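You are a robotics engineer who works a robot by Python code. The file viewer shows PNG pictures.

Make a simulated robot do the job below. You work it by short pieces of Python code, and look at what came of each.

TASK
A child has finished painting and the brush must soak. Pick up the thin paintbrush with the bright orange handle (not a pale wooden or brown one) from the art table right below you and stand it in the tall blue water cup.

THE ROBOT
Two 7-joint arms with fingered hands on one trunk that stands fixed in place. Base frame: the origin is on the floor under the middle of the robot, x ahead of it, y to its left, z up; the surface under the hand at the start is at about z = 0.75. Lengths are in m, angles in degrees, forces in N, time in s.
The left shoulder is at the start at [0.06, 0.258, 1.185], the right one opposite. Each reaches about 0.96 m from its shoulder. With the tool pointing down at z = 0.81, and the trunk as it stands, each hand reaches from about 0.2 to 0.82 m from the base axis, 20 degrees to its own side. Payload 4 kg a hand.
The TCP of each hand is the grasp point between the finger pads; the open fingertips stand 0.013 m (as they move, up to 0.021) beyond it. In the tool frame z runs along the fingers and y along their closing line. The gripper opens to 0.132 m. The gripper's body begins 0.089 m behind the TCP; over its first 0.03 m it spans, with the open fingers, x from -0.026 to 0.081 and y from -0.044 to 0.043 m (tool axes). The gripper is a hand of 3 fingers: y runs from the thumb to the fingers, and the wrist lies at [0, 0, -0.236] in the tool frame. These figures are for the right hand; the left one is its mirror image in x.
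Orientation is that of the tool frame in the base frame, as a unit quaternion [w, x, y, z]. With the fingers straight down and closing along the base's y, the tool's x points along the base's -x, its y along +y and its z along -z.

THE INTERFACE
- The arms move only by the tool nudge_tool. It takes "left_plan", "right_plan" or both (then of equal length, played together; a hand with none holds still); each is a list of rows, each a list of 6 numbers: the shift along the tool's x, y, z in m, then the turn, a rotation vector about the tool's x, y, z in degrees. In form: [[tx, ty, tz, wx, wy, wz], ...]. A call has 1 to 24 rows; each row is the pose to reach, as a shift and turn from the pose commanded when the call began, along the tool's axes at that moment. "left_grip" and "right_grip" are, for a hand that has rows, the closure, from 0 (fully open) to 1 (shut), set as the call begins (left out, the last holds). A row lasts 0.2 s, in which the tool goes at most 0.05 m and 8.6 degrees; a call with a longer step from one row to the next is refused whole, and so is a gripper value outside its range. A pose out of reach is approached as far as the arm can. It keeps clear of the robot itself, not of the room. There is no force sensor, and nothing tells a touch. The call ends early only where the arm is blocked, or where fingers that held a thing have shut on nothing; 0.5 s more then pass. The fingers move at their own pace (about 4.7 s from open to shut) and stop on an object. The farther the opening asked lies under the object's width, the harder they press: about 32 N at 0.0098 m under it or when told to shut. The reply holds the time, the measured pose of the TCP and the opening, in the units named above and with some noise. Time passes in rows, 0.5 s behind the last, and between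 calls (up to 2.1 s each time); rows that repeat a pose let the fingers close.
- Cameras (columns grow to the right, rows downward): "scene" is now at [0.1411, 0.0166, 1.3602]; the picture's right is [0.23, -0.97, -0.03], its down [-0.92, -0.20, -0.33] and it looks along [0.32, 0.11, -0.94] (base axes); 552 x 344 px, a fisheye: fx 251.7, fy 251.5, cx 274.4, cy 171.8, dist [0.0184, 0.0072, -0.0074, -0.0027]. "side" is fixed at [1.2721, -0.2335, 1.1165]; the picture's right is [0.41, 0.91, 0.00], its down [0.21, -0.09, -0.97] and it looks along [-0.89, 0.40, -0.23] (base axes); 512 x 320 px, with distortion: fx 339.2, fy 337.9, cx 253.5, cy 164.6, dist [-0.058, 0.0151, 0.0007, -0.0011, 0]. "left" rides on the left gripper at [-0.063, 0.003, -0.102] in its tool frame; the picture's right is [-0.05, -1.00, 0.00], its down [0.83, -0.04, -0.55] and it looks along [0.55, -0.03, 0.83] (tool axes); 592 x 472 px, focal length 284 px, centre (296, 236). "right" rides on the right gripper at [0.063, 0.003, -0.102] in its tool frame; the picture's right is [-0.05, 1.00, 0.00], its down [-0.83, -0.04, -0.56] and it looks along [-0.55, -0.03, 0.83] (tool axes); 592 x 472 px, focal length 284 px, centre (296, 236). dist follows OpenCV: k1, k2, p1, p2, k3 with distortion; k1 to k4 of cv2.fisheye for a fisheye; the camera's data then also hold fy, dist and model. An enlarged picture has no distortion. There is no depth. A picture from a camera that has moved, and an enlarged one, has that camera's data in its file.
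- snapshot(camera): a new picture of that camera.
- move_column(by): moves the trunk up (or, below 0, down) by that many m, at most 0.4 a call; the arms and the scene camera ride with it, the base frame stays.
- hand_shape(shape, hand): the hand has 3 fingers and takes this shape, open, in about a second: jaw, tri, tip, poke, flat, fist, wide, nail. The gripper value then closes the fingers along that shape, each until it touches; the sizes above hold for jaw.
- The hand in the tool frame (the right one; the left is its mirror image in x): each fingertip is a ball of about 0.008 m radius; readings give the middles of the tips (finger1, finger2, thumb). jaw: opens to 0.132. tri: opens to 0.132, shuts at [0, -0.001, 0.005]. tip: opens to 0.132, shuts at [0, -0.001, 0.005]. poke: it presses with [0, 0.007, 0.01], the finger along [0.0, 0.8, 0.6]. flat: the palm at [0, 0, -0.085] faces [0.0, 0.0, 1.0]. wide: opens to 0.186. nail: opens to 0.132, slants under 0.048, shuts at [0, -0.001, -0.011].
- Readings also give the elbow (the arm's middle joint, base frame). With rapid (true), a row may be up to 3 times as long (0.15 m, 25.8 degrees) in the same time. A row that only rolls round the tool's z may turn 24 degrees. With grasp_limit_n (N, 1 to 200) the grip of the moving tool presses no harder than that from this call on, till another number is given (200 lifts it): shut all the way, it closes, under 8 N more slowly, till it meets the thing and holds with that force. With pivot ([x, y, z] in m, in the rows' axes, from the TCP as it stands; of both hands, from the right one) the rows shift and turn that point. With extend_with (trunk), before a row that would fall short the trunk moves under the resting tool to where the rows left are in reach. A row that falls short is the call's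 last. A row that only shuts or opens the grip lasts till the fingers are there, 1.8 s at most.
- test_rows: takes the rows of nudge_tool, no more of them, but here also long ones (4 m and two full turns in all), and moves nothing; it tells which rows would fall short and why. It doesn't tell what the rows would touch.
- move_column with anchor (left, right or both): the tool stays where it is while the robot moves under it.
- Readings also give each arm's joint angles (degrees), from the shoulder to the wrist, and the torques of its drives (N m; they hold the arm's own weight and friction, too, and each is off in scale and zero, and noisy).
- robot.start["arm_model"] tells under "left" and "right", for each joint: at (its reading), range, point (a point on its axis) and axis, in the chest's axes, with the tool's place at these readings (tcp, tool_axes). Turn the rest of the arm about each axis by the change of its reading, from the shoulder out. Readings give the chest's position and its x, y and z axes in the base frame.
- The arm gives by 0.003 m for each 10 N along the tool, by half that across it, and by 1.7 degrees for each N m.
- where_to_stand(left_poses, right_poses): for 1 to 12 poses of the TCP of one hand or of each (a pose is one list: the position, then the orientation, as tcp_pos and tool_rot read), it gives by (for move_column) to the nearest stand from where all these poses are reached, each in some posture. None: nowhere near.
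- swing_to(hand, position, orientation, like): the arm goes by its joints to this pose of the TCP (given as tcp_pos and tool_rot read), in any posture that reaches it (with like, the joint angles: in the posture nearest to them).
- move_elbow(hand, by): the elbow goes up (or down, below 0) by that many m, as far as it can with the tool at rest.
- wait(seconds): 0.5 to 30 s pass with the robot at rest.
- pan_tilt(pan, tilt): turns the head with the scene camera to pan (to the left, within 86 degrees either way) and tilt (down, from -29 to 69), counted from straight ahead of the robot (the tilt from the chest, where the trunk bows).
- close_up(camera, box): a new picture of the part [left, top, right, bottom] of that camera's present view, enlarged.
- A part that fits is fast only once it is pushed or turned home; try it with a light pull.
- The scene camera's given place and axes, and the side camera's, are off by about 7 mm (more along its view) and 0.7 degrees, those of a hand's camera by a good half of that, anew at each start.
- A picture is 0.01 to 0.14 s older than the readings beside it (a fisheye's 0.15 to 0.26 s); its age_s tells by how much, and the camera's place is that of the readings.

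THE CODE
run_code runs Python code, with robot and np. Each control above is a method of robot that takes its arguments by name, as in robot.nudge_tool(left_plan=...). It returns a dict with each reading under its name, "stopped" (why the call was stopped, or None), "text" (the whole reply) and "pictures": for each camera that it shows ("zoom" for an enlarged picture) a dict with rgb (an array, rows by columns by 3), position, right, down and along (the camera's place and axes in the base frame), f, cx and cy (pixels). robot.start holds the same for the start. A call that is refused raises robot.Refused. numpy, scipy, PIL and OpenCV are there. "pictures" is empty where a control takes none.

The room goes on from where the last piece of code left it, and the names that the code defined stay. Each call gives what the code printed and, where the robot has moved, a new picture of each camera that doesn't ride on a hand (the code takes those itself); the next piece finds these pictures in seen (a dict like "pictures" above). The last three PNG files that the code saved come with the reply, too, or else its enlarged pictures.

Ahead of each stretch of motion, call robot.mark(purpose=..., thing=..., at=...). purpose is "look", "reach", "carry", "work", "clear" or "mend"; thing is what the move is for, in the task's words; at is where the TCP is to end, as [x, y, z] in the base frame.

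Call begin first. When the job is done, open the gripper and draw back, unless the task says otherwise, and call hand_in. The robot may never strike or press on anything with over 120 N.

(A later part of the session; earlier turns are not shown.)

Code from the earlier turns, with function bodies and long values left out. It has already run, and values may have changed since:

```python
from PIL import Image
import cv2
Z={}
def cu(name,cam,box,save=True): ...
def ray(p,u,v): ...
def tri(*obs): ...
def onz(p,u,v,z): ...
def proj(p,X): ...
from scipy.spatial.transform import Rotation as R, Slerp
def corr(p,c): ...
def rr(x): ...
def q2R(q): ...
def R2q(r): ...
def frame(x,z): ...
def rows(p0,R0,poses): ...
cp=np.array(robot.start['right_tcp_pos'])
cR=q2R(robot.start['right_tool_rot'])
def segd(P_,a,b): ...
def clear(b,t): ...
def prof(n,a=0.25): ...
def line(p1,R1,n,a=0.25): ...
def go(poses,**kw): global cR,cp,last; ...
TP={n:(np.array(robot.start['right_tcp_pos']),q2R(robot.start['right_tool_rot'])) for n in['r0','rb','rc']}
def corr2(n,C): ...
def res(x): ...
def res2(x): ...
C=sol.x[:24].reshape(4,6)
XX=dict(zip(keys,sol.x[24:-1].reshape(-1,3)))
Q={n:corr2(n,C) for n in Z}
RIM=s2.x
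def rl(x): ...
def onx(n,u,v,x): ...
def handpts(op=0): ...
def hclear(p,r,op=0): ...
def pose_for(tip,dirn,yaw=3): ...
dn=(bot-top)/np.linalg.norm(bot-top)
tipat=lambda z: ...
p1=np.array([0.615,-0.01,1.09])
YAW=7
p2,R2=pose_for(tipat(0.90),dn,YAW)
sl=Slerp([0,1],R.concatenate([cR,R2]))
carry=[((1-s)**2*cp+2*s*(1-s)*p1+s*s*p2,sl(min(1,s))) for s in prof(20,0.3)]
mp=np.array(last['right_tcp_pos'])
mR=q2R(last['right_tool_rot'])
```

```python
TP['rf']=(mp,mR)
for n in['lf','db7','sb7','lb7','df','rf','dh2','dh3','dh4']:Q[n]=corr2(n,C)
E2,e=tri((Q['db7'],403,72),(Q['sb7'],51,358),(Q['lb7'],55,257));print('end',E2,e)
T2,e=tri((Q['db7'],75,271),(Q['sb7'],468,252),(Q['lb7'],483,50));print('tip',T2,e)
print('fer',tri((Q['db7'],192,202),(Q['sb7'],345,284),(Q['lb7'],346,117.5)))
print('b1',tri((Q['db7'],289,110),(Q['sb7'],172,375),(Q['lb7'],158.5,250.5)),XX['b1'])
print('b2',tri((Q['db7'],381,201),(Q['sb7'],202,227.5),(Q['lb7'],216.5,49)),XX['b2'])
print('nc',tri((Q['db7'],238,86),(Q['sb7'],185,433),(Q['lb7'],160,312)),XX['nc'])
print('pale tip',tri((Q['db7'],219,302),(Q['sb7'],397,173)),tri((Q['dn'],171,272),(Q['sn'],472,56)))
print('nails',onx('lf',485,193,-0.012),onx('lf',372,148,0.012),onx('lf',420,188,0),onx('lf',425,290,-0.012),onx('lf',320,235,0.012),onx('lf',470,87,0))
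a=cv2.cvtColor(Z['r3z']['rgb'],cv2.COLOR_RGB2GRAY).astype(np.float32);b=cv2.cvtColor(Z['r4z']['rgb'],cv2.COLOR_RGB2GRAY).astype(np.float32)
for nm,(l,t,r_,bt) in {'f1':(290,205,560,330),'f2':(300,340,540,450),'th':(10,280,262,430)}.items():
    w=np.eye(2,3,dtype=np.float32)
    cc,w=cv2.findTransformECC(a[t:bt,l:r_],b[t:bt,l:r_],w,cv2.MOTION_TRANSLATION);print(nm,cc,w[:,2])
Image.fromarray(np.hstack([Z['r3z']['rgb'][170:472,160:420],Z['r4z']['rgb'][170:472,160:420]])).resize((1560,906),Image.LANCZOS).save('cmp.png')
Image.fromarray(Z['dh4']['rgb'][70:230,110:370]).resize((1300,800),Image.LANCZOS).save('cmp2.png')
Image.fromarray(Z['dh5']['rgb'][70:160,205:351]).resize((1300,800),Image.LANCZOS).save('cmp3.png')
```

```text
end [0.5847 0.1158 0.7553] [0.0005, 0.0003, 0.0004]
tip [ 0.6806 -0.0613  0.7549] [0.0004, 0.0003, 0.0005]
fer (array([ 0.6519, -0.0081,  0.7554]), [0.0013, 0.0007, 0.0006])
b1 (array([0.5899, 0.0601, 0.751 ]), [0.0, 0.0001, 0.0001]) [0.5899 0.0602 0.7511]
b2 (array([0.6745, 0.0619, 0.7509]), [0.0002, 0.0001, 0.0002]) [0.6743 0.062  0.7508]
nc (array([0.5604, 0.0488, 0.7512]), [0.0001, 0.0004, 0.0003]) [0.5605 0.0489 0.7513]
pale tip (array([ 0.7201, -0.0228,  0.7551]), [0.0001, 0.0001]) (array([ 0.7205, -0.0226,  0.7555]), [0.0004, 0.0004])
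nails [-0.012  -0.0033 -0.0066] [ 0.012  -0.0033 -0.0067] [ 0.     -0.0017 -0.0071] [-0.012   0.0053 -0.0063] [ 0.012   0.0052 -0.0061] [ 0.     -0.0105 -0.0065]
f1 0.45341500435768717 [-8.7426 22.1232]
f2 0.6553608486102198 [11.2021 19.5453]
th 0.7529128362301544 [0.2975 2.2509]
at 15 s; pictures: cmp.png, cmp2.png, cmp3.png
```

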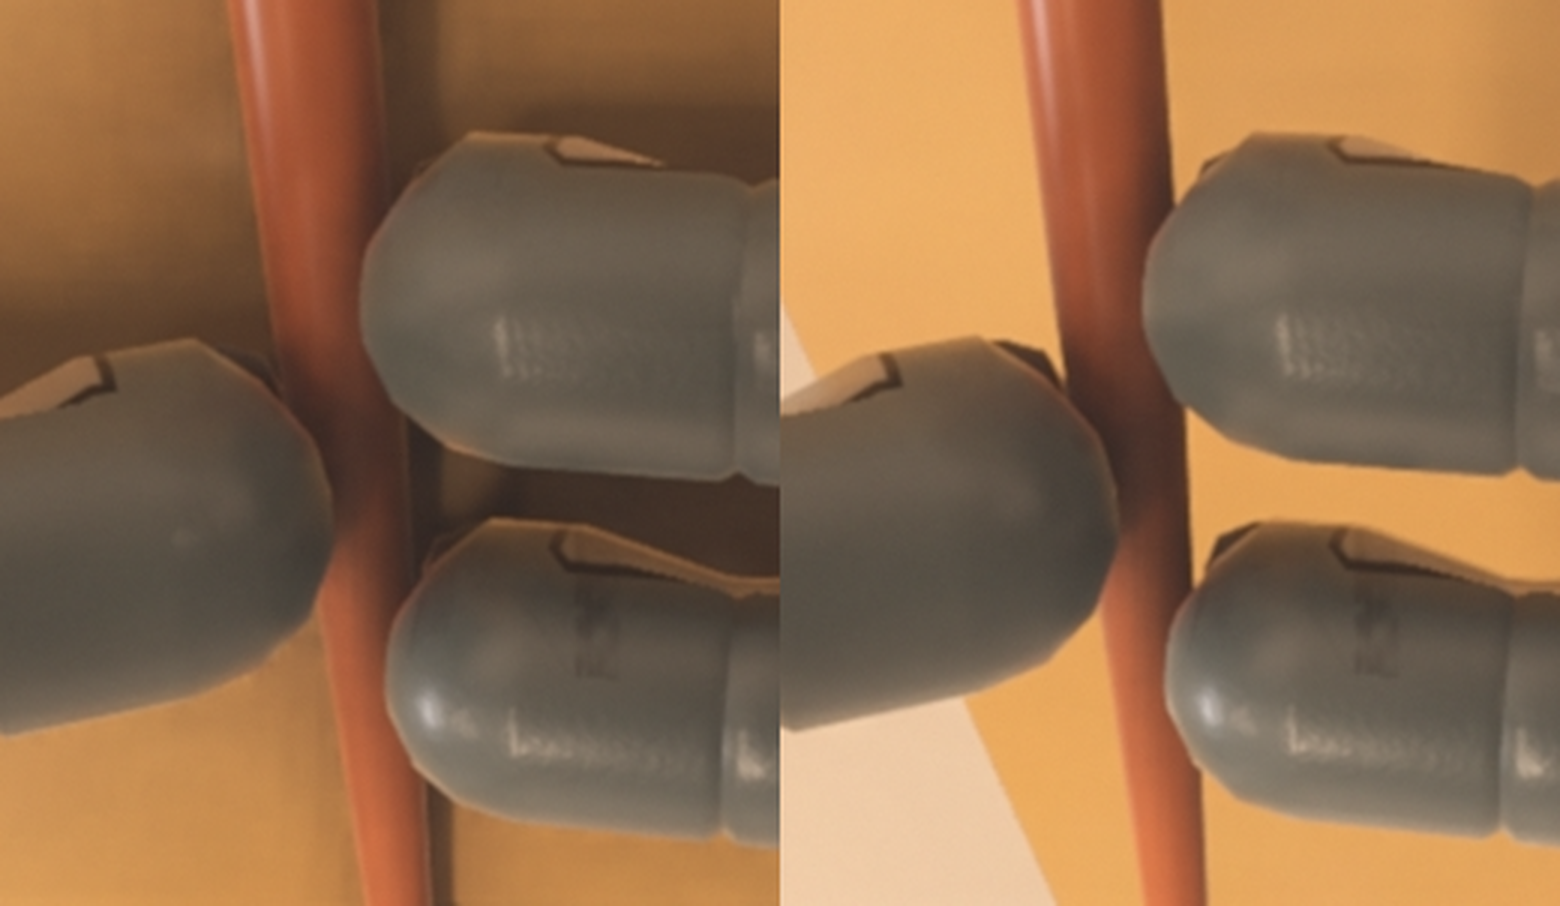

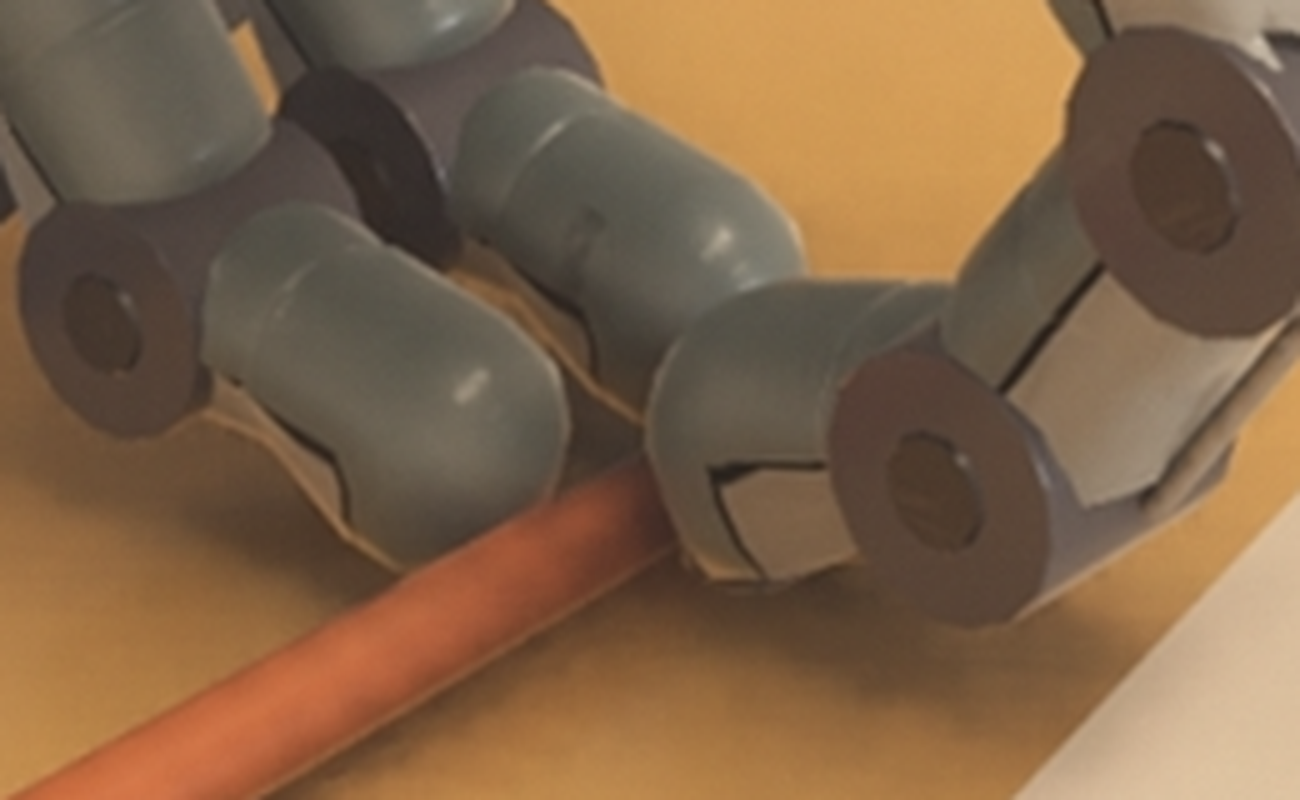

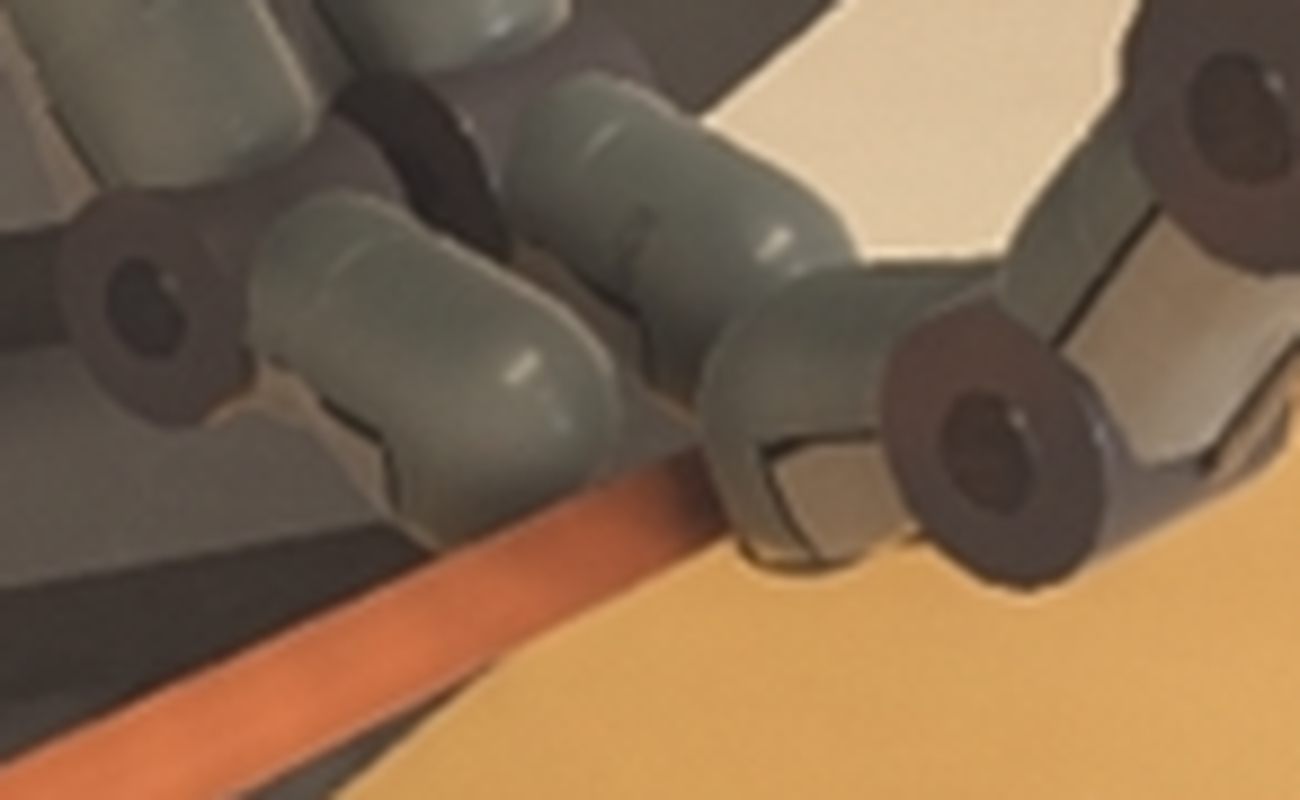

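```python
bd2=T2-E2;bd2[2]=0;bd2/=np.linalg.norm(bd2)
G=E2+bd2*0.070;Rg=frame(bd2,[0,0,-1]);print(G)
robot.mark(purpose='mend',thing='paintbrush with the orange handle',at=[float(G[0]),float(G[1]),0.747])
pe=np.r_[G[:2],0.768];pm=np.r_[G[:2],0.97]
sl=Slerp([0,1],R.concatenate([cR,Rg]))
back=[((1-s)**2*cp+2*s*(1-s)*pm+s*s*pe,sl(min(1,s*1.04))) for s in prof(17,0.28)]
go(back,right_grip=0.865)
cu('r8z','right',[196,110,396,340]);cu('dh8','side',[200,215,285,280])
```

```text
[0.618  0.0542 0.7553]
time: 19.1
left_tcp_pos: [0.572, 0.288, 1.1455]
right_tcp_pos: [0.6204, 0.0537, 0.7681]
right_tool_rot: [0.001, 0.859, -0.512, 0.001]
right_opening: 0.017
right_shape: nail
right_fingertips: [[0.0117, 0.017, -0.0112], [-0.0118, 0.017, -0.0115], [0.0009, -0.0179, -0.0125]]
right_joint angles: [85.0, 0.7, -96.0, 45.6, -96.0, 76.0, 18.1]
right_joint torques: [22.79, -1.11, 9.1, 2.49, 0.68, -0.26, -0.15]
right_elbow: [0.3912, -0.2304, 1.1002]
right joints allow a turn about the tool's z of: [150.0, -190.0]
trunk travel left (down, up): [-0.219, 0.243]
chest position: [0.0266, 0.002, 1.1901]
chest axes: [[0.9877, -0.0002, -0.1566], [0.0, 1.0, -0.0015], [0.1566, 0.0015, 0.9877]]
head pan, tilt: [13.1, 61.9]
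cmd [0.618  0.0542 0.768 ] [ 0.     0.859 -0.512  0.   ]
r8z (472, 592, 3) {'position': array([ 0.6479, -0.005 ,  0.8694]), 'right': array([-0.9043, -0.4268,  0.0026]), 'down': array([-0.3544,  0.7545,  0.5524]), 'along': array([-0.2378,  0.4987, -0.8336]), 'f': 582.3, 'cx': 296.0, 'cy': 258.6, 'age_s': 0.035}
dh8 (320, 512, 3) {'position': array([ 1.2721, -0.2335,  1.1165]), 'right': array([0.4117, 0.9113, 0.    ]), 'down': array([ 0.2071, -0.0936, -0.9738]), 'along': array([-0.8875,  0.4009, -0.2273]), 'f': 1644.3, 'cx': 309.5, 'cy': -245.7, 'age_s': 0.049}
at 19 s; pictures: scene, side, r8z.png, dh8.png
```

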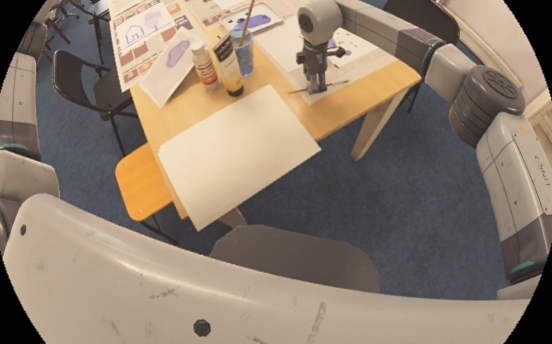

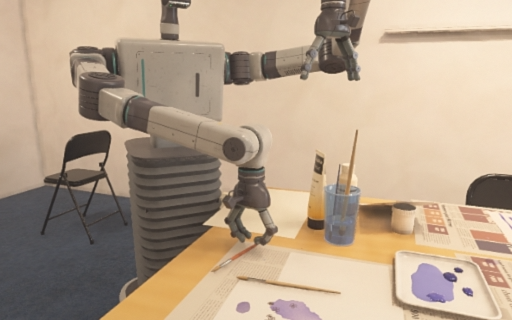

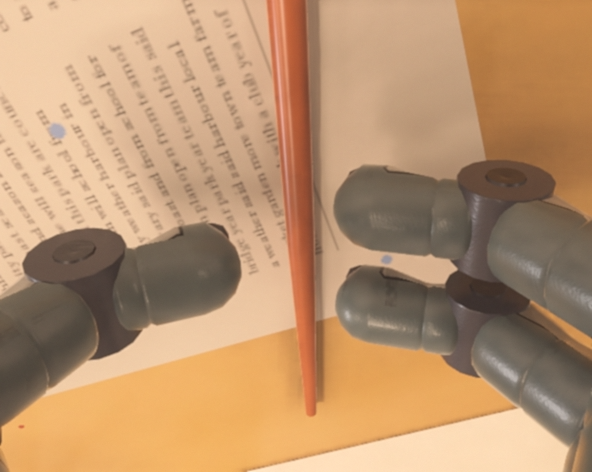

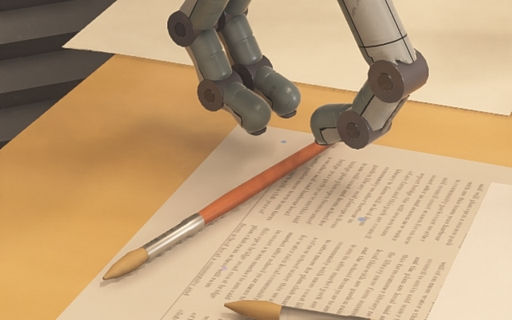

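```python
mp=np.array(last['right_tcp_pos']);mR=q2R(last['right_tool_rot'])
TP['r8z']=(mp,mR);Q['r8z']=corr2('r8z',C)
pts=np.array([mR.inv().apply(onz(Q['r8z'],*uv,0.7552)-mp) for uv in[(311,415),(299,200),(286,0)]]);print(pts)
dy=float(np.clip(pts[1,1]+0.001,-0.002,0.002))*0.6
G=np.r_[cp[:2],0.7465]+Rg.apply([0,dy,0])
robot.mark(purpose='mend',thing='paintbrush with the orange handle',at=G.tolist())
go(line(G,Rg,4,0.4))
cu('r9z','right',[196,110,396,290]);cu('dh9','side',[215,230,275,275])
```

```text
[[-0.071   0.0012  0.0127]
 [ 0.0024  0.0012  0.0129]
 [ 0.0459  0.0008  0.013 ]]
time: 20.2
left_tcp_pos: [0.5718, 0.2881, 1.1457]
right_tcp_pos: [0.6184, 0.0527, 0.7474]
right_tool_rot: [0.001, 0.859, -0.512, 0.001]
right_opening: 0.017
right_shape: nail
right_fingertips: [[0.0117, 0.017, -0.0112], [-0.0118, 0.017, -0.0115], [0.0009, -0.0179, -0.0125]]
right_joint angles: [83.3, 0.0, -96.6, 43.8, -96.5, 74.3, 17.3]
right_joint torques: [21.28, -1.06, 7.37, 2.31, 0.56, -0.13, -0.16]
right_elbow: [0.3874, -0.2294, 1.0916]
right joints allow a turn about the tool's z of: [150.0, -180.0]
trunk travel left (down, up): [-0.219, 0.243]
chest position: [0.0263, 0.002, 1.1902]
chest axes: [[0.9877, -0.0003, -0.1563], [0.0, 1.0, -0.0015], [0.1563, 0.0015, 0.9877]]
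head pan, tilt: [13.1, 61.9]
cmd [0.617  0.0536 0.7465] [-0.     0.859 -0.512 -0.   ]
r9z (472, 592, 3) {'position': array([ 0.6451, -0.0058,  0.8484]), 'right': array([-0.9043, -0.4269,  0.0004]), 'down': array([-0.3558,  0.7542,  0.552 ]), 'along': array([-0.236 ,  0.499 , -0.8338]), 'f': 744.0, 'cx': 296.0, 'cy': 330.4, 'age_s': 0.05}
dh9 (320, 512, 3) {'position': array([ 1.2721, -0.2335,  1.1165]), 'right': array([0.4117, 0.9113, 0.    ]), 'down': array([ 0.2071, -0.0936, -0.9738]), 'along': array([-0.8875,  0.4009, -0.2273]), 'f': 2374.4, 'cx': 315.4, 'cy': -460.3, 'age_s': 0.03}
at 20 s; pictures: scene, side, r9z.png, dh9.png
```

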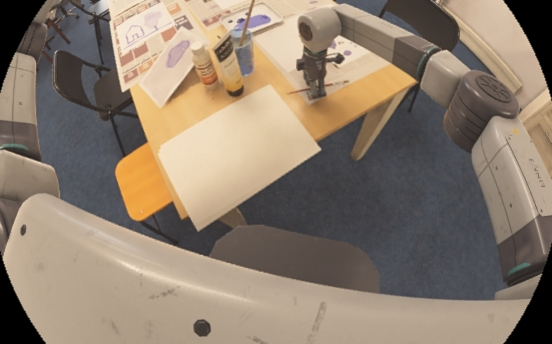

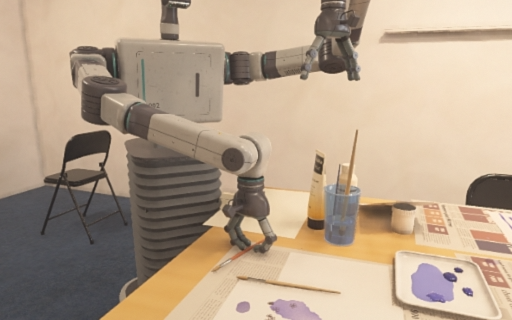

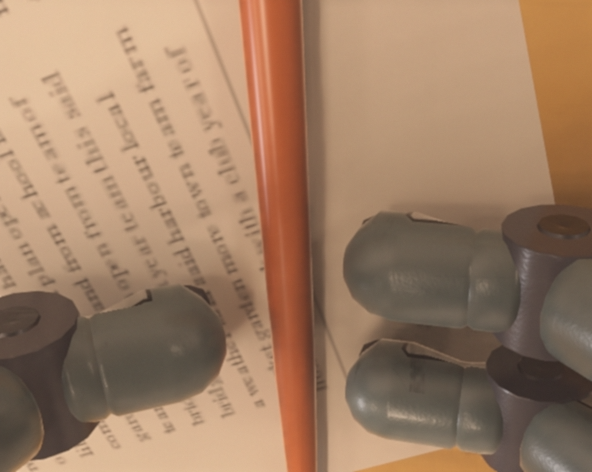

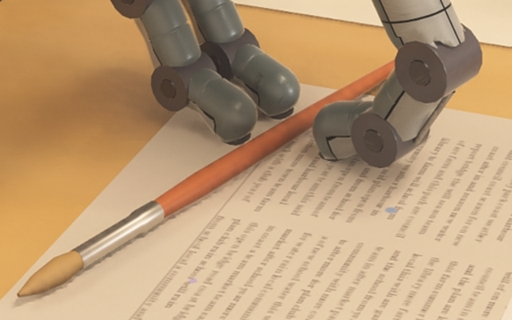

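```python
go([(G,Rg)],right_grip=1.0,grasp_limit_n=5)
cu('r10z','right',[242,185,342,275],False)
ok=last['right_opening']>0.0015
print('ok',ok)
if ok:
    robot.mark(purpose='carry',thing='paintbrush with the orange handle',at=[0.656,0.250,0.912])
    go([(G+[0,0,z],Rg) for z in[0.003,0.011,0.019,0.027,0.035]],grasp_limit_n=10)
    cu('r11z','right',[242,185,342,275],False)
    Image.fromarray(np.hstack([Z['r10z']['rgb'],Z['r11z']['rgb']])).save('cmp.png')
    cu('dh11','side',[200,205,290,275]);cu('sh11','scene',[280,45,365,110])
    Z['r11']=robot.snapshot(camera='right')['pictures']['right']
```

```text
time: 21.5
left_tcp_pos: [0.572, 0.2883, 1.1454]
right_tcp_pos: [0.6187, 0.0529, 0.7473]
right_tool_rot: [0.001, 0.859, -0.512, 0.001]
right_opening: 0.0032
right_shape: nail
right_fingertips: [[0.0124, 0.0081, -0.0114], [-0.0124, 0.0081, -0.0107], [0.0005, -0.0123, -0.0117]]
right_joint angles: [83.3, -0.1, -96.5, 43.6, -96.5, 74.3, 17.2]
right_joint torques: [22.06, -1.44, 7.36, 1.56, 0.54, 0.0, -0.23]
right_elbow: [0.3874, -0.2294, 1.0916]
right joints allow a turn about the tool's z of: [150.0, -180.0]
trunk travel left (down, up): [-0.219, 0.243]
chest position: [0.0263, 0.0021, 1.1902]
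chest axes: [[0.9877, -0.0002, -0.1564], [0.0, 1.0, -0.0016], [0.1564, 0.0016, 0.9877]]
head pan, tilt: [13.1, 61.9]
cmd [0.617  0.0536 0.7465] [-0.     0.859 -0.512  0.   ]
r10z (472, 592, 3) {'position': array([ 0.6454, -0.0055,  0.8483]), 'right': array([-0.9043, -0.4269,  0.0003]), 'down': array([-0.3557,  0.7539,  0.5524]), 'along': array([-0.2361,  0.4994, -0.8335]), 'f': 1488.1, 'cx': 317.0, 'cy': 267.5, 'age_s': 0.044}
ok True
time: 23.0
left_tcp_pos: [0.5719, 0.2882, 1.1455]
right_tcp_pos: [0.6179, 0.0526, 0.7819]
right_tool_rot: [0.0, 0.859, -0.512, 0.002]
right_opening: 0.0014
right_shape: nail
right_fingertips: [[0.0124, 0.0081, -0.0114], [-0.0124, 0.0081, -0.0107], [0.0001, -0.0113, -0.0114]]
right_joint angles: [86.2, 1.9, -95.6, 48.2, -95.7, 77.1, 19.3]
right_joint torques: [23.42, -0.15, 9.74, 1.83, 0.76, 0.07, -0.16]
right_elbow: [0.3924, -0.2393, 1.1094]
right joints allow a turn about the tool's z of: [150.0, -190.0]
trunk travel left (down, up): [-0.219, 0.243]
chest position: [0.0265, 0.002, 1.1901]
chest axes: [[0.9877, -0.0002, -0.1565], [0.0, 1.0, -0.0015], [0.1565, 0.0015, 0.9877]]
head pan, tilt: [13.1, 61.9]
cmd [0.617  0.0536 0.7815] [-0.     0.859 -0.512  0.   ]
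r11z (472, 592, 3) {'position': array([ 0.6446, -0.0066,  0.8839]), 'right': array([-0.9045, -0.4266,  0.0011]), 'down': array([-0.3547,  0.7533,  0.5539]), 'along': array([-0.2371,  0.5005, -0.8326]), 'f': 1488.1, 'cx': 317.0, 'cy': 267.5, 'age_s': 0.021}
dh11 (320, 512, 3) {'position': array([ 1.2721, -0.2335,  1.1165]), 'right': array([0.4117, 0.9113, 0.    ]), 'down': array([ 0.2071, -0.0936, -0.9738]), 'along': array([-0.8875,  0.4009, -0.2273]), 'f': 1529.7, 'cx': 294.2, 'cy': -183.2, 'age_s': 0.035}
sh11 (552, 552, 3) {'position': array([0.1414, 0.0176, 1.36  ]), 'right': array([ 0.2246, -0.9738, -0.0341]), 'down': array([-0.9221, -0.2011, -0.3306]), 'along': array([ 0.3151,  0.1057, -0.9432]), 'f': 1424.4, 'cx': -32.2, 'cy': 863.4, 'age_s': 0.178}
at 23 s; pictures: scene, side, cmp.png, dh11.png, sh11.png
```

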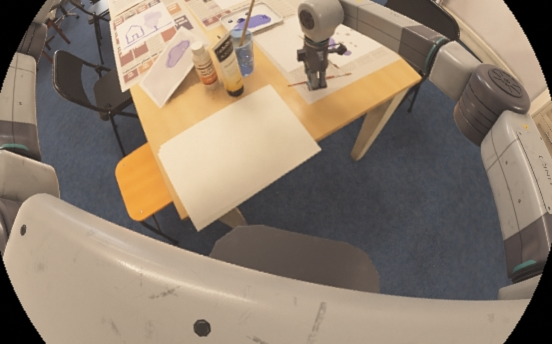

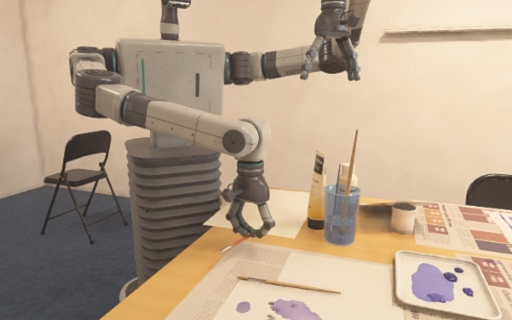

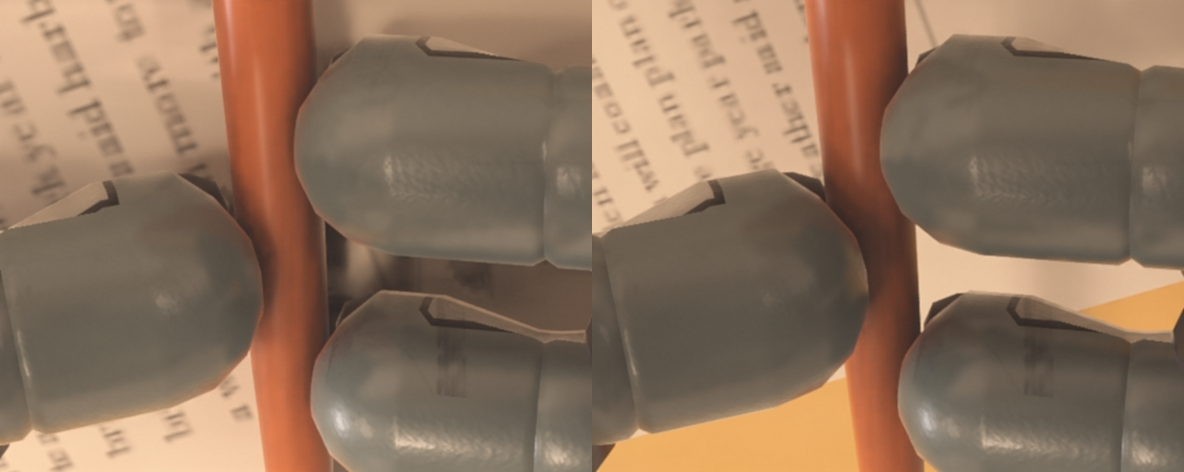

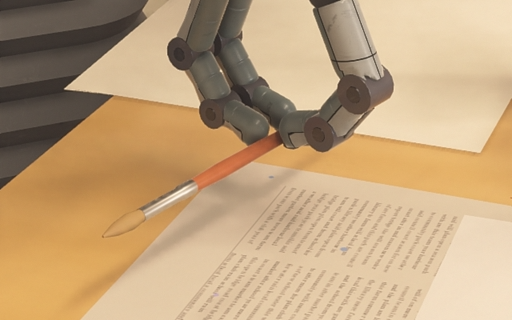

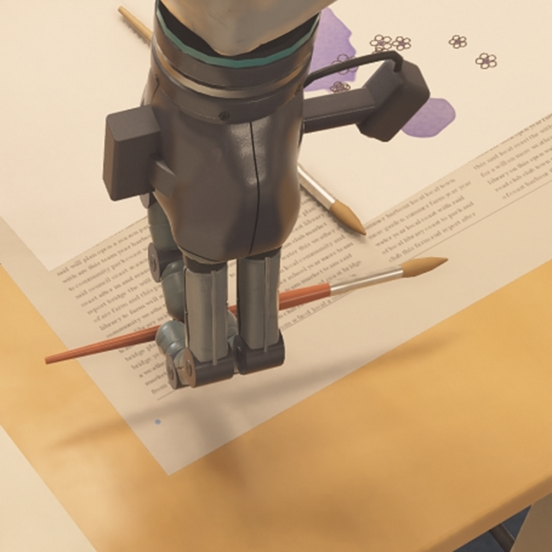

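```python
mp=np.array(last['right_tcp_pos']);mR=q2R(last['right_tool_rot'])
for n in['dh11','sh11']:Q[n]=corr2(n,C)
t,e=tri((Q['dh11'],102,237),(Q['sh11'],448,259.5));print(t,e,mR.inv().apply(t-mp))
f,e=tri((Q['dh11'],196,184),(Q['sh11'],329,290));print(f,e,mR.inv().apply(f-mp))
cu('r12a','right',[242,185,342,275],False)
r=robot.wait(seconds=0.7);print(r['time'],r['right_opening'],r['right_fingertips'],r['stopped'])
cu('r12z','right',[242,185,342,275],False)
Image.fromarray(np.hstack([Z[n]['rgb'][:,150:450] for n in['r11z','r12a','r12z']])).resize((1800,944),Image.LANCZOS).save('cmp.png')
cu('dh12','side',[200,205,290,275])
```

```text
[ 0.6808 -0.0602  0.788 ] [0.0004, 0.0004] [ 0.1292 -0.0017 -0.0056]
[ 0.6518 -0.0061  0.7888] [0.001, 0.001] [ 0.0678 -0.0019 -0.0067]
r12a (472, 592, 3) {'position': array([ 0.6446, -0.0066,  0.8839]), 'right': array([-0.9045, -0.4266,  0.0011]), 'down': array([-0.3547,  0.7533,  0.5539]), 'along': array([-0.2371,  0.5005, -0.8326]), 'f': 1488.1, 'cx': 317.0, 'cy': 267.5, 'age_s': 0.021}
23.7 0.0014 [[0.0124, 0.0081, -0.0114], [-0.0124, 0.0081, -0.0107], [0.0001, -0.0113, -0.0114]] None
r12z (472, 592, 3) {'position': array([ 0.6447, -0.0067,  0.8839]), 'right': array([-0.9046, -0.4263,  0.0018]), 'down': array([-0.3541,  0.7536,  0.5539]), 'along': array([-0.2374,  0.5003, -0.8326]), 'f': 1488.1, 'cx': 317.0, 'cy': 267.5, 'age_s': 0.051}
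dh12 (320, 512, 3) {'position': array([ 1.2721, -0.2335,  1.1165]), 'right': array([0.4117, 0.9113, 0.    ]), 'down': array([ 0.2071, -0.0936, -0.9738]), 'along': array([-0.8875,  0.4009, -0.2273]), 'f': 1529.7, 'cx': 294.2, 'cy': -183.2, 'age_s': 0.032}
at 24 s; pictures: scene, side, cmp.png, dh12.png
```

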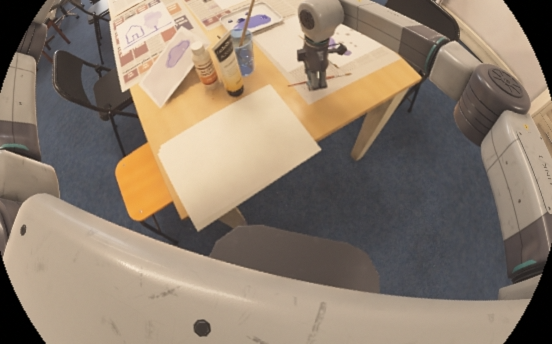

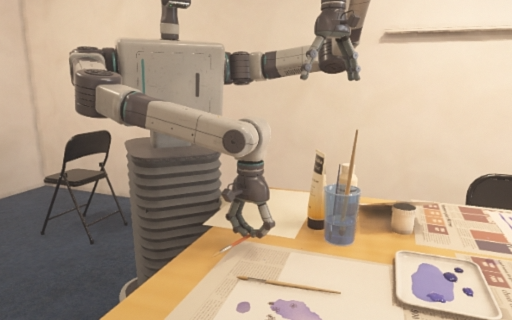

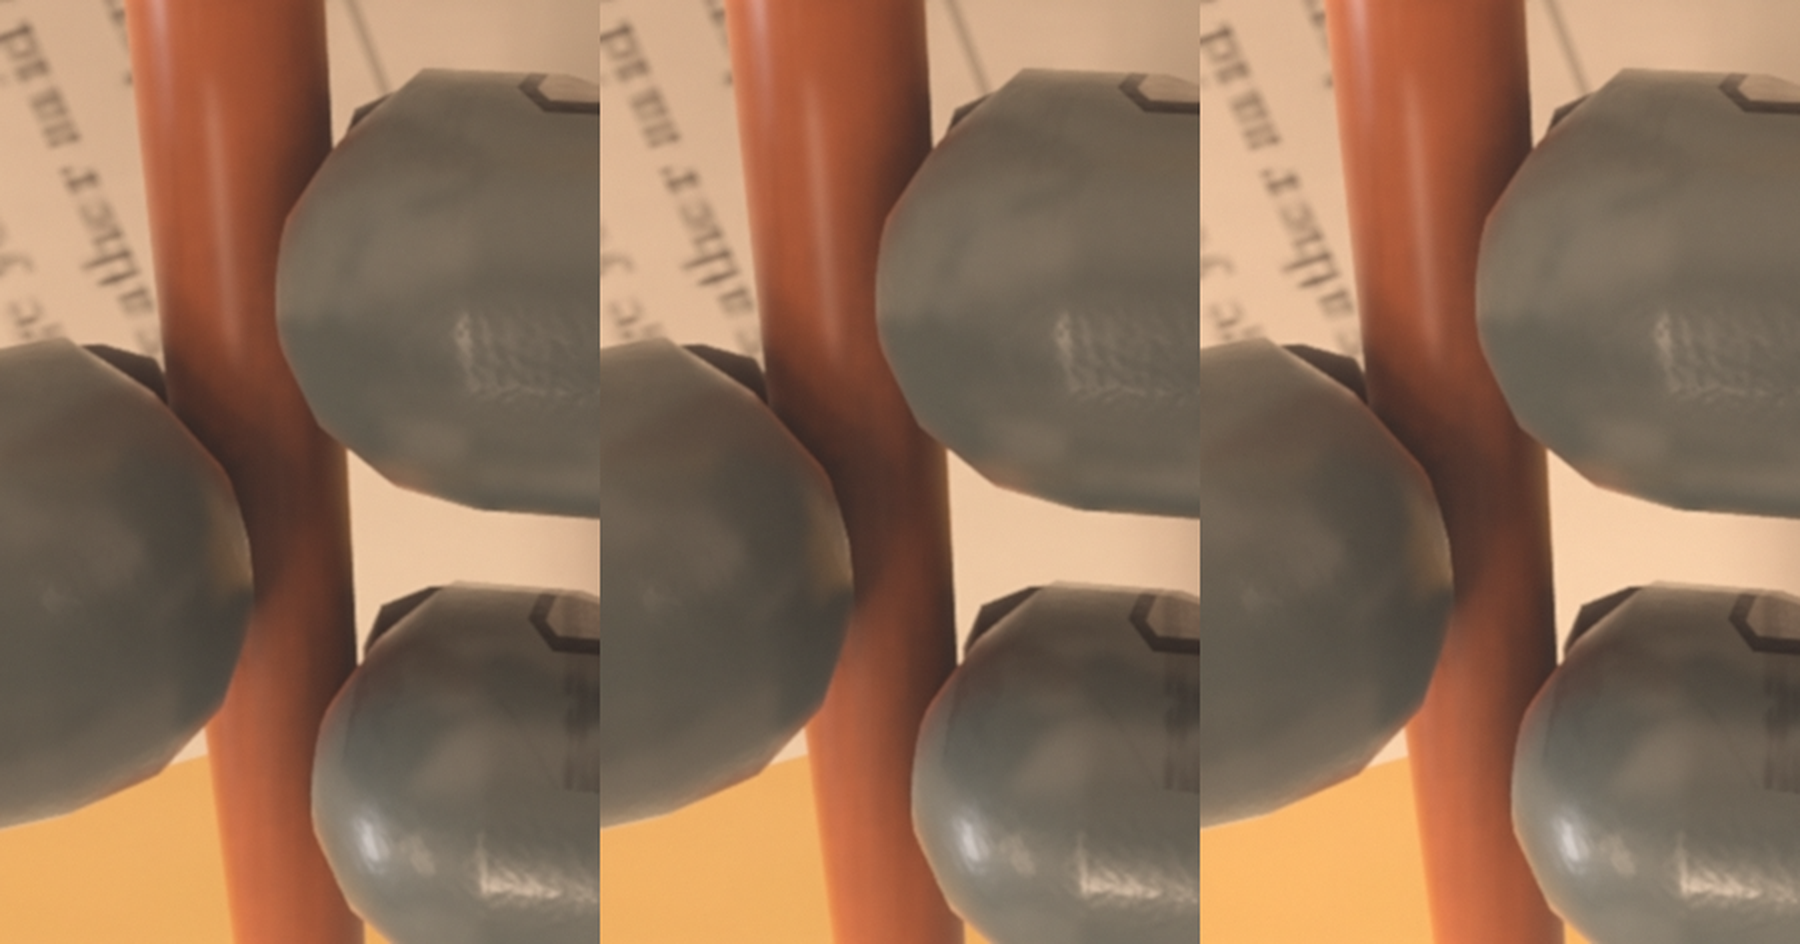

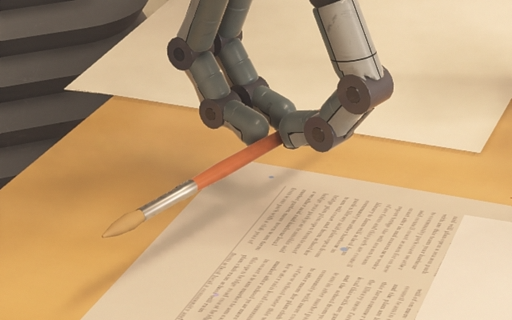

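```python
tipT=np.array([0.1295,-0.0017,-0.0056]);endT=np.array([-0.0715,-0.002,-0.0058]);bT=(tipT-endT)/np.linalg.norm(tipT-endT)
bot=np.r_[RIM[:2]+[0.015,-0.016],0.76];top=np.r_[RIM[:2]+[-0.005,-0.027],0.92];dn=(bot-top)/np.linalg.norm(bot-top)
print('brush clear',clear(bot[:2],top[:2]))
YAW=8
for z in[0.9,0.86,0.83,0.80,0.79,0.785,0.78]:
    p,r=pose_for(tipat(z),dn,YAW);print(z,p,hclear(p,r),hclear(p,r,0.02),p+r.apply([0,0,-0.236]))
p2,R2=pose_for(tipat(0.90),dn,YAW)
sl=Slerp([0,1],R.concatenate([cR,R2]))
B=[cp,np.array([0.619,0.058,0.90]),np.array([0.630,0.12,1.065]),p2]
carry=[]
for s in prof(22,0.3):
    p=(1-s)**3*B[0]+3*s*(1-s)**2*B[1]+3*s*s*(1-s)*B[2]+s**3*B[3]
    carry.append((p,sl(min(1,1-max(0,1-s)**1.6))))
pr_,rr_=cp,cR
for p,r in carry:
    print(p,p+r.apply(tipT),round((p+r.apply([0,0,-0.236]))[2],3),hclear(p,r).min(),round(np.linalg.norm(p-pr_),3),round(np.degrees((rr_.inv()*r).magnitude()),1));pr_,rr_=p,r
print(robot.test_rows(right_plan=rows(cp,cR,carry+[pose_for(tipat(z),dn,YAW) for z in[0.84,0.783]]))['text'])
```

```text
brush clear 0.009623928008064785
0.9 [0.6414 0.2474 1.0285] [122.1  55.8  46.5  94.7] [122.1  48.   44.3  93.1] [0.6109 0.0142 1.0089]
0.86 [0.6464 0.2501 0.9885] [81.7 40.2 15.9 66.6] [81.8 33.3 11.3 64.3] [0.6159 0.0169 0.9689]
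0.83 [0.6501 0.2522 0.9585] [51.4 29.8 13.4 53.3] [51.5 22.9  7.2 50.8] [0.6196 0.019  0.9389]
0.8 [0.6539 0.2543 0.9285] [21.1 19.3 14.2 41.7] [21.3 12.5  7.5 39.3] [0.6234 0.0211 0.9089]
0.79 [0.6551 0.2549 0.9185] [11.  15.9 15.4 37.9] [11.3  9.8  8.1 35.5] [0.6246 0.0217 0.8989]
0.785 [0.6558 0.2553 0.9135] [ 6.  14.4 16.  35.9] [ 6.2  8.9  8.5 33.6] [0.6252 0.0221 0.8939]
0.78 [0.6564 0.2556 0.9085] [ 1.  13.  16.7 34. ] [ 1.2  8.3  9.  31.7] [0.6259 0.0224 0.8889]
[0.617  0.0537 0.7833] [ 0.6798 -0.0596  0.7873] 1.019 149.2 0.002 0.8
[0.6171 0.054  0.7886] [ 0.6789 -0.06    0.7879] 1.024 149.8 0.005 2.3
[0.6173 0.0546 0.7976] [ 0.6774 -0.06    0.789 ] 1.032 150.0 0.009 3.8
[0.6176 0.0558 0.8103] [ 0.6752 -0.0588  0.791 ] 1.041 151.1 0.013 5.2
[0.6181 0.0579 0.827 ] [ 0.6724 -0.0552  0.7944] 1.051 153.6 0.017 6.5
[0.6188 0.0615 0.8476] [ 0.669  -0.048   0.7996] 1.06 155.6 0.021 7.7
[0.6199 0.0669 0.8717] [ 0.6654 -0.036   0.8074] 1.067 153.8 0.025 8.6
[0.6211 0.074  0.8961] [ 0.6621 -0.0202  0.817 ] 1.071 153.6 0.025 8.4
[0.6225 0.0826 0.9197] [ 0.6592 -0.0013  0.828 ] 1.072 154.8 0.025 8.0
[0.624  0.0928 0.9423] [0.6568 0.0201 0.8401] 1.07 155.3 0.025 7.5
[0.6257 0.1044 0.9632] [0.6551 0.0434 0.8527] 1.067 148.1 0.024 7.0
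[0.6275 0.1177 0.9822] [0.6539 0.0684 0.8653] 1.063 137.9 0.023 6.5
[0.6293 0.1325 0.9989] [0.6533 0.0945 0.8773] 1.057 127.0 0.022 5.9
[0.6313 0.1489 1.0127] [0.6532 0.1214 0.8879] 1.05 115.6 0.022 5.3
[0.6334 0.1669 1.0234] [0.6535 0.1489 0.8966] 1.043 104.1 0.021 4.7
[0.6354 0.1859 1.0303] [0.6543 0.176  0.9025] 1.035 92.0 0.02 3.9
[0.6372 0.2034 1.0333] [0.6553 0.1991 0.905 ] 1.027 78.6 0.018 2.7
[0.6387 0.2186 1.0335] [0.6563 0.218  0.905 ] 1.02 67.2 0.015 1.7
[0.6399 0.2309 1.0321] [0.6572 0.2324 0.9037] 1.015 58.1 0.012 1.0
[0.6407 0.24   1.0304] [0.6579 0.2425 0.9019] 1.011 51.6 0.009 0.5
[0.6412 0.2455 1.029 ] [0.6584 0.2484 0.9005] 1.009 47.7 0.006 0.2
[0.6414 0.2474 1.0285] [0.6585 0.2503 0.9   ] 1.009 46.5 0.002 0.0
every row is in reach
right fingertips at the last pose, as now bent (base frame): [[0.649, 0.245, 0.898], [0.646, 0.244, 0.922], [0.666, 0.241, 0.912]]
at 24 s; pictures: scene, side
```

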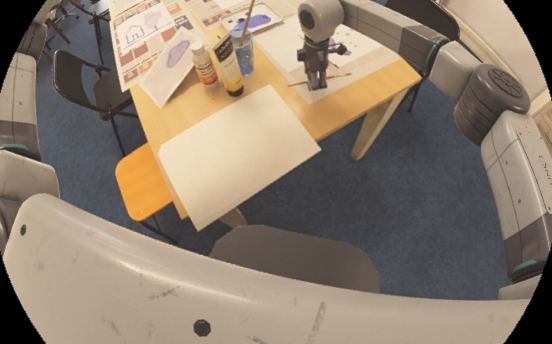

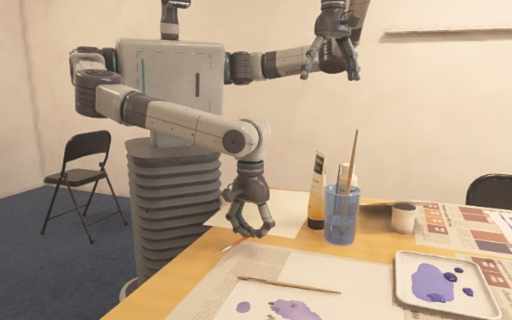

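```python
bot=np.r_[RIM[:2]+[0.014,-0.016],0.76];top=np.r_[RIM[:2]+[-0.003,-0.028],0.92];dn=(bot-top)/np.linalg.norm(bot-top)
YAW=7;print(clear(bot[:2],top[:2]))
p2,R2=pose_for(tipat(0.90),dn,YAW)
sl=Slerp([0,1],R.concatenate([cR,R2]));B[3]=p2
carry=[((1-s)**3*B[0]+3*s*(1-s)**2*B[1]+3*s*s*(1-s)*B[2]+s**3*B[3],sl(min(1,1-max(0,1-s)**1.5))) for s in prof(24,0.3)]
robot.mark(purpose='carry',thing='paintbrush with the orange handle',at=pose_for(tipat(0.784),dn,YAW)[0].tolist())
go(carry)
cu('dc13','side',[270,95,400,250]);cu('sc13','scene',[200,0,280,85]);cu('lc13','left',[240,0,420,140],False);cu('r13z','right',[242,185,342,275],False)
Image.fromarray(np.hstack([Z['lc13']['rgb'],Z['r13z']['rgb']])).save('cmp.png')
```

```text
0.008901057408534377
time: 28.8
left_tcp_pos: [0.572, 0.2881, 1.1455]
right_tcp_pos: [0.6463, 0.2452, 1.0292]
right_tool_rot: [0.572, -0.476, 0.484, 0.461]
right_opening: 0.0015
right_shape: nail
right_fingertips: [[0.0124, 0.0081, -0.0114], [-0.0124, 0.0081, -0.0107], [0.0001, -0.0113, -0.0114]]
right_joint angles: [55.8, -2.1, -51.2, 56.2, -50.5, 41.7, -9.6]
right_joint torques: [21.06, -5.5, 5.86, 6.93, 0.53, 0.02, -0.15]
right_elbow: [0.324, -0.2203, 0.9669]
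right joints allow a turn about the tool's z of: [240.0, -160.0]
trunk travel left (down, up): [-0.219, 0.243]
chest position: [0.0262, 0.0021, 1.1902]
chest axes: [[0.9877, -0.0002, -0.1563], [0.0, 1.0, -0.0016], [0.1563, 0.0016, 0.9877]]
head pan, tilt: [13.1, 61.9]
cmd [0.6453 0.2457 1.0287] [-0.573  0.474 -0.482 -0.463]
dc13 (320, 512, 3) {'position': array([ 1.2721, -0.2335,  1.1165]), 'right': array([0.4117, 0.9113, 0.    ]), 'down': array([ 0.2071, -0.0936, -0.9738]), 'along': array([-0.8875,  0.4009, -0.2273]), 'f': 687.5, 'cx': 88.5, 'cy': 143.7, 'age_s': 0.024}
sc13 (552, 552, 3) {'position': array([0.1411, 0.0177, 1.3601]), 'right': array([ 0.2246, -0.9738, -0.034 ]), 'down': array([-0.922 , -0.2012, -0.3308]), 'along': array([ 0.3153,  0.1056, -0.9431]), 'f': 1166.2, 'cx': 470.5, 'cy': 969.8, 'age_s': 0.168}
lc13 (472, 592, 3) {'position': array([0.6355, 0.2912, 1.2491]), 'right': array([ 0.0539, -0.9985,  0.002 ]), 'down': array([-0.8298, -0.0436,  0.5563]), 'along': array([-0.5554, -0.0316, -0.831 ]), 'f': 933.2, 'cx': 184.2, 'cy': 776.2, 'age_s': 0.041}
r13z (472, 592, 3) {'position': array([0.6395, 0.1474, 0.9576]), 'right': array([-0.9918,  0.118 , -0.0488]), 'down': array([-0.1113, -0.6109,  0.7838]), 'along': array([0.0628, 0.7828, 0.6191]), 'f': 1488.1, 'cx': 317.0, 'cy': 267.5, 'age_s': 0.044}
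at 29 s; pictures: scene, side, dc13.png, sc13.png, cmp.png
```

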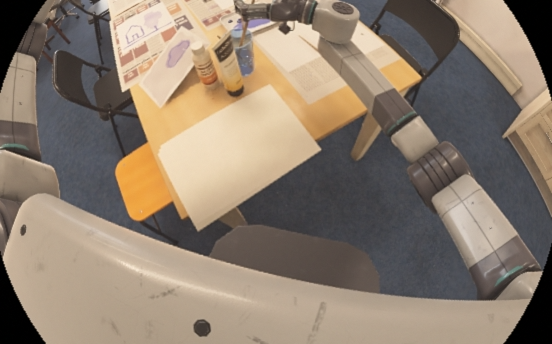

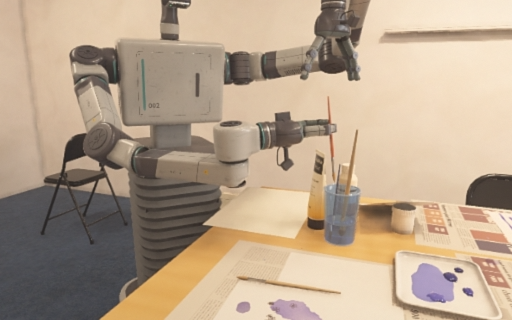

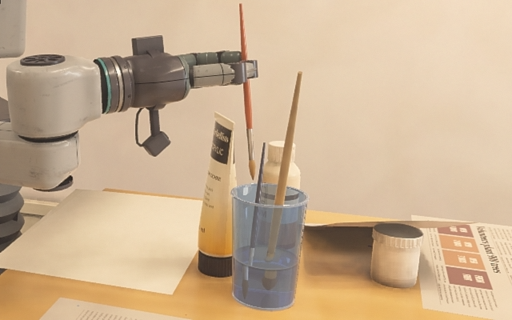

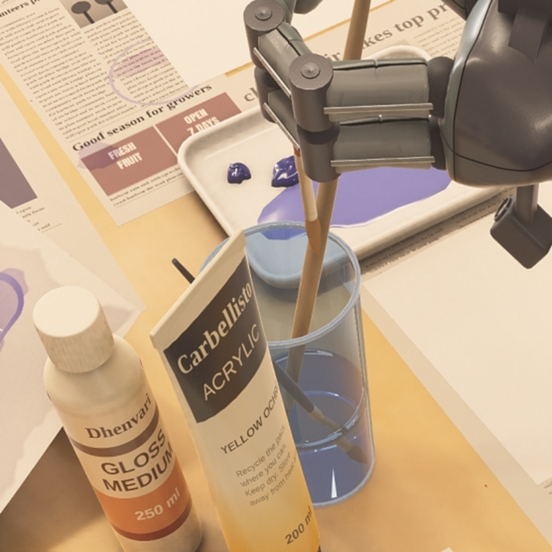

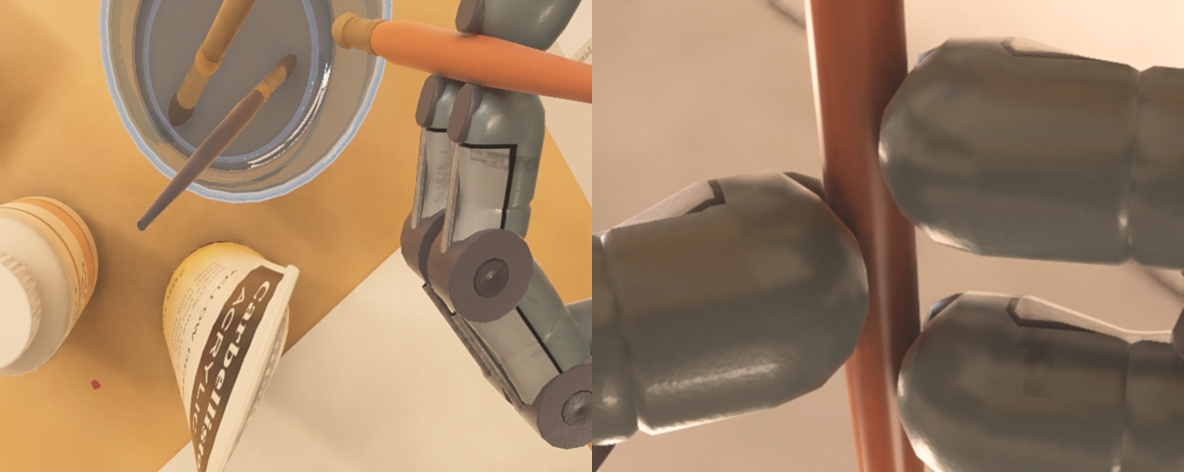

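```python
mp=np.array(last['right_tcp_pos']);mR=q2R(last['right_tool_rot'])
for n in['dc13','sc13','lc13']:Q[n]=corr2(n,C)
t,e=tri((Q['dc13'],253,181),(Q['sc13'],318,257));print('tip',t,e,'plan',tipat(0.9),mR.inv().apply(t-mp))
f,e=tri((Q['dc13'],249.5,128),(Q['lc13'],386,38));print('fer',f,e,'plan',tipat(0.9)-dn*0.0605)
f,e=tri((Q['dc13'],251.5,160),(Q['sc13'],311,219),(Q['lc13'],356,32));print('fer2',f,e,'plan',tipat(0.9)-dn*0.0245)
w=mp+mR.apply([0,0,-0.236]);o,d=ray(Q['dc13'],62,191);print(w,o+d*np.linalg.norm((w-o)[:2])/np.linalg.norm(d[:2]))
for z in[0.86,0.83,0.80,0.785,0.783]:
    p,r=pose_for(tipat(z),dn,YAW);print(z,p,hclear(p,r),hclear(p,r,0.016))
```

```text
tip [0.661  0.2504 0.9005] [0.0005, 0.0005] plan [0.6602 0.2494 0.9   ] [ 0.1296 -0.0012 -0.0033]
fer [0.6553 0.2457 0.9628] [0.0004, 0.0004] plan [0.6538 0.2449 0.96  ]
fer2 [0.6584 0.2484 0.9249] [0.0009, 0.0011, 0.001] plan [0.6576 0.2476 0.9243]
[0.6192 0.0115 1.0106] [0.6253 0.027  0.9071]
0.86 [0.6495 0.2487 0.9887] [82.3 37.1 19.1 68.9] [82.3 31.6 14.8 67. ]
0.83 [0.6527 0.2509 0.9587] [52.  27.3 16.5 55.5] [52.1 21.8 11.  53.4]
0.8 [0.6559 0.2532 0.9287] [21.8 17.6 17.  43.5] [21.9 12.1 11.4 41.6]
0.785 [0.6575 0.2543 0.9137] [ 6.6 13.1 18.6 37.6] [ 6.9  8.8 12.5 35.7]
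0.783 [0.6577 0.2544 0.9117] [ 4.6 12.6 18.8 36.8] [ 4.8  8.5 12.7 35. ]
at 29 s; pictures: none, as the robot has not moved
```

```python
p3,R3=pose_for(tipat(0.783),dn,YAW);p3=p3+[-0.0005,-0.001,0]
robot.mark(purpose='carry',thing='paintbrush with the orange handle',at=p3.tolist())
go(line(p3,R3,11,0.35))
cu('dc14','side',[290,125,400,250]);cu('sc14','scene',[210,5,280,85]);cu('lc14','left',[255,0,405,120])
```

```text
time: 32.1
left_tcp_pos: [0.572, 0.2882, 1.1454]
right_tcp_pos: [0.6587, 0.2531, 0.9118]
right_tool_rot: [0.571, -0.476, 0.484, 0.461]
right_opening: 0.0015
right_shape: nail
right_fingertips: [[0.0124, 0.0081, -0.0114], [-0.0124, 0.0081, -0.0107], [0.0001, -0.0113, -0.0114]]
right_joint angles: [53.7, -11.4, -48.2, 32.6, -43.8, 51.6, -30.4]
right_joint torques: [19.92, -6.51, 2.02, 7.46, 0.37, 0.16, -0.13]
right_elbow: [0.3075, -0.1675, 0.968]
right joints allow a turn about the tool's z of: [210.0, -140.0]
trunk travel left (down, up): [-0.219, 0.243]
chest position: [0.0262, 0.0023, 1.1901]
chest axes: [[0.9877, -0.0003, -0.1563], [0.0, 1.0, -0.0018], [0.1563, 0.0018, 0.9877]]
head pan, tilt: [13.1, 61.9]
cmd [0.6572 0.2534 0.9117] [-0.573  0.474 -0.482 -0.463]
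dc14 (320, 512, 3) {'position': array([ 1.2721, -0.2335,  1.1165]), 'right': array([0.4117, 0.9113, 0.    ]), 'down': array([ 0.2071, -0.0936, -0.9738]), 'along': array([-0.8875,  0.4009, -0.2273]), 'f': 853.0, 'cx': 22.9, 'cy': 101.3, 'age_s': 0.043}
sc14 (552, 552, 3) {'position': array([0.1411, 0.018 , 1.3601]), 'right': array([ 0.2247, -0.9739, -0.0338]), 'down': array([-0.922 , -0.2012, -0.3308]), 'along': array([ 0.3153,  0.1055, -0.9431]), 'f': 1273.3, 'cx': 453.7, 'cy': 1008.3, 'age_s': 0.186}
lc14 (472, 592, 3) {'position': array([0.6355, 0.2912, 1.249 ]), 'right': array([ 0.0538, -0.9986,  0.0021]), 'down': array([-0.8298, -0.0435,  0.5564]), 'along': array([-0.5555, -0.0316, -0.831 ]), 'f': 1116.1, 'cx': 162.3, 'cy': 928.3, 'age_s': 0.026}
at 32 s; pictures: scene, side, dc14.png, sc14.png, lc14.png
```

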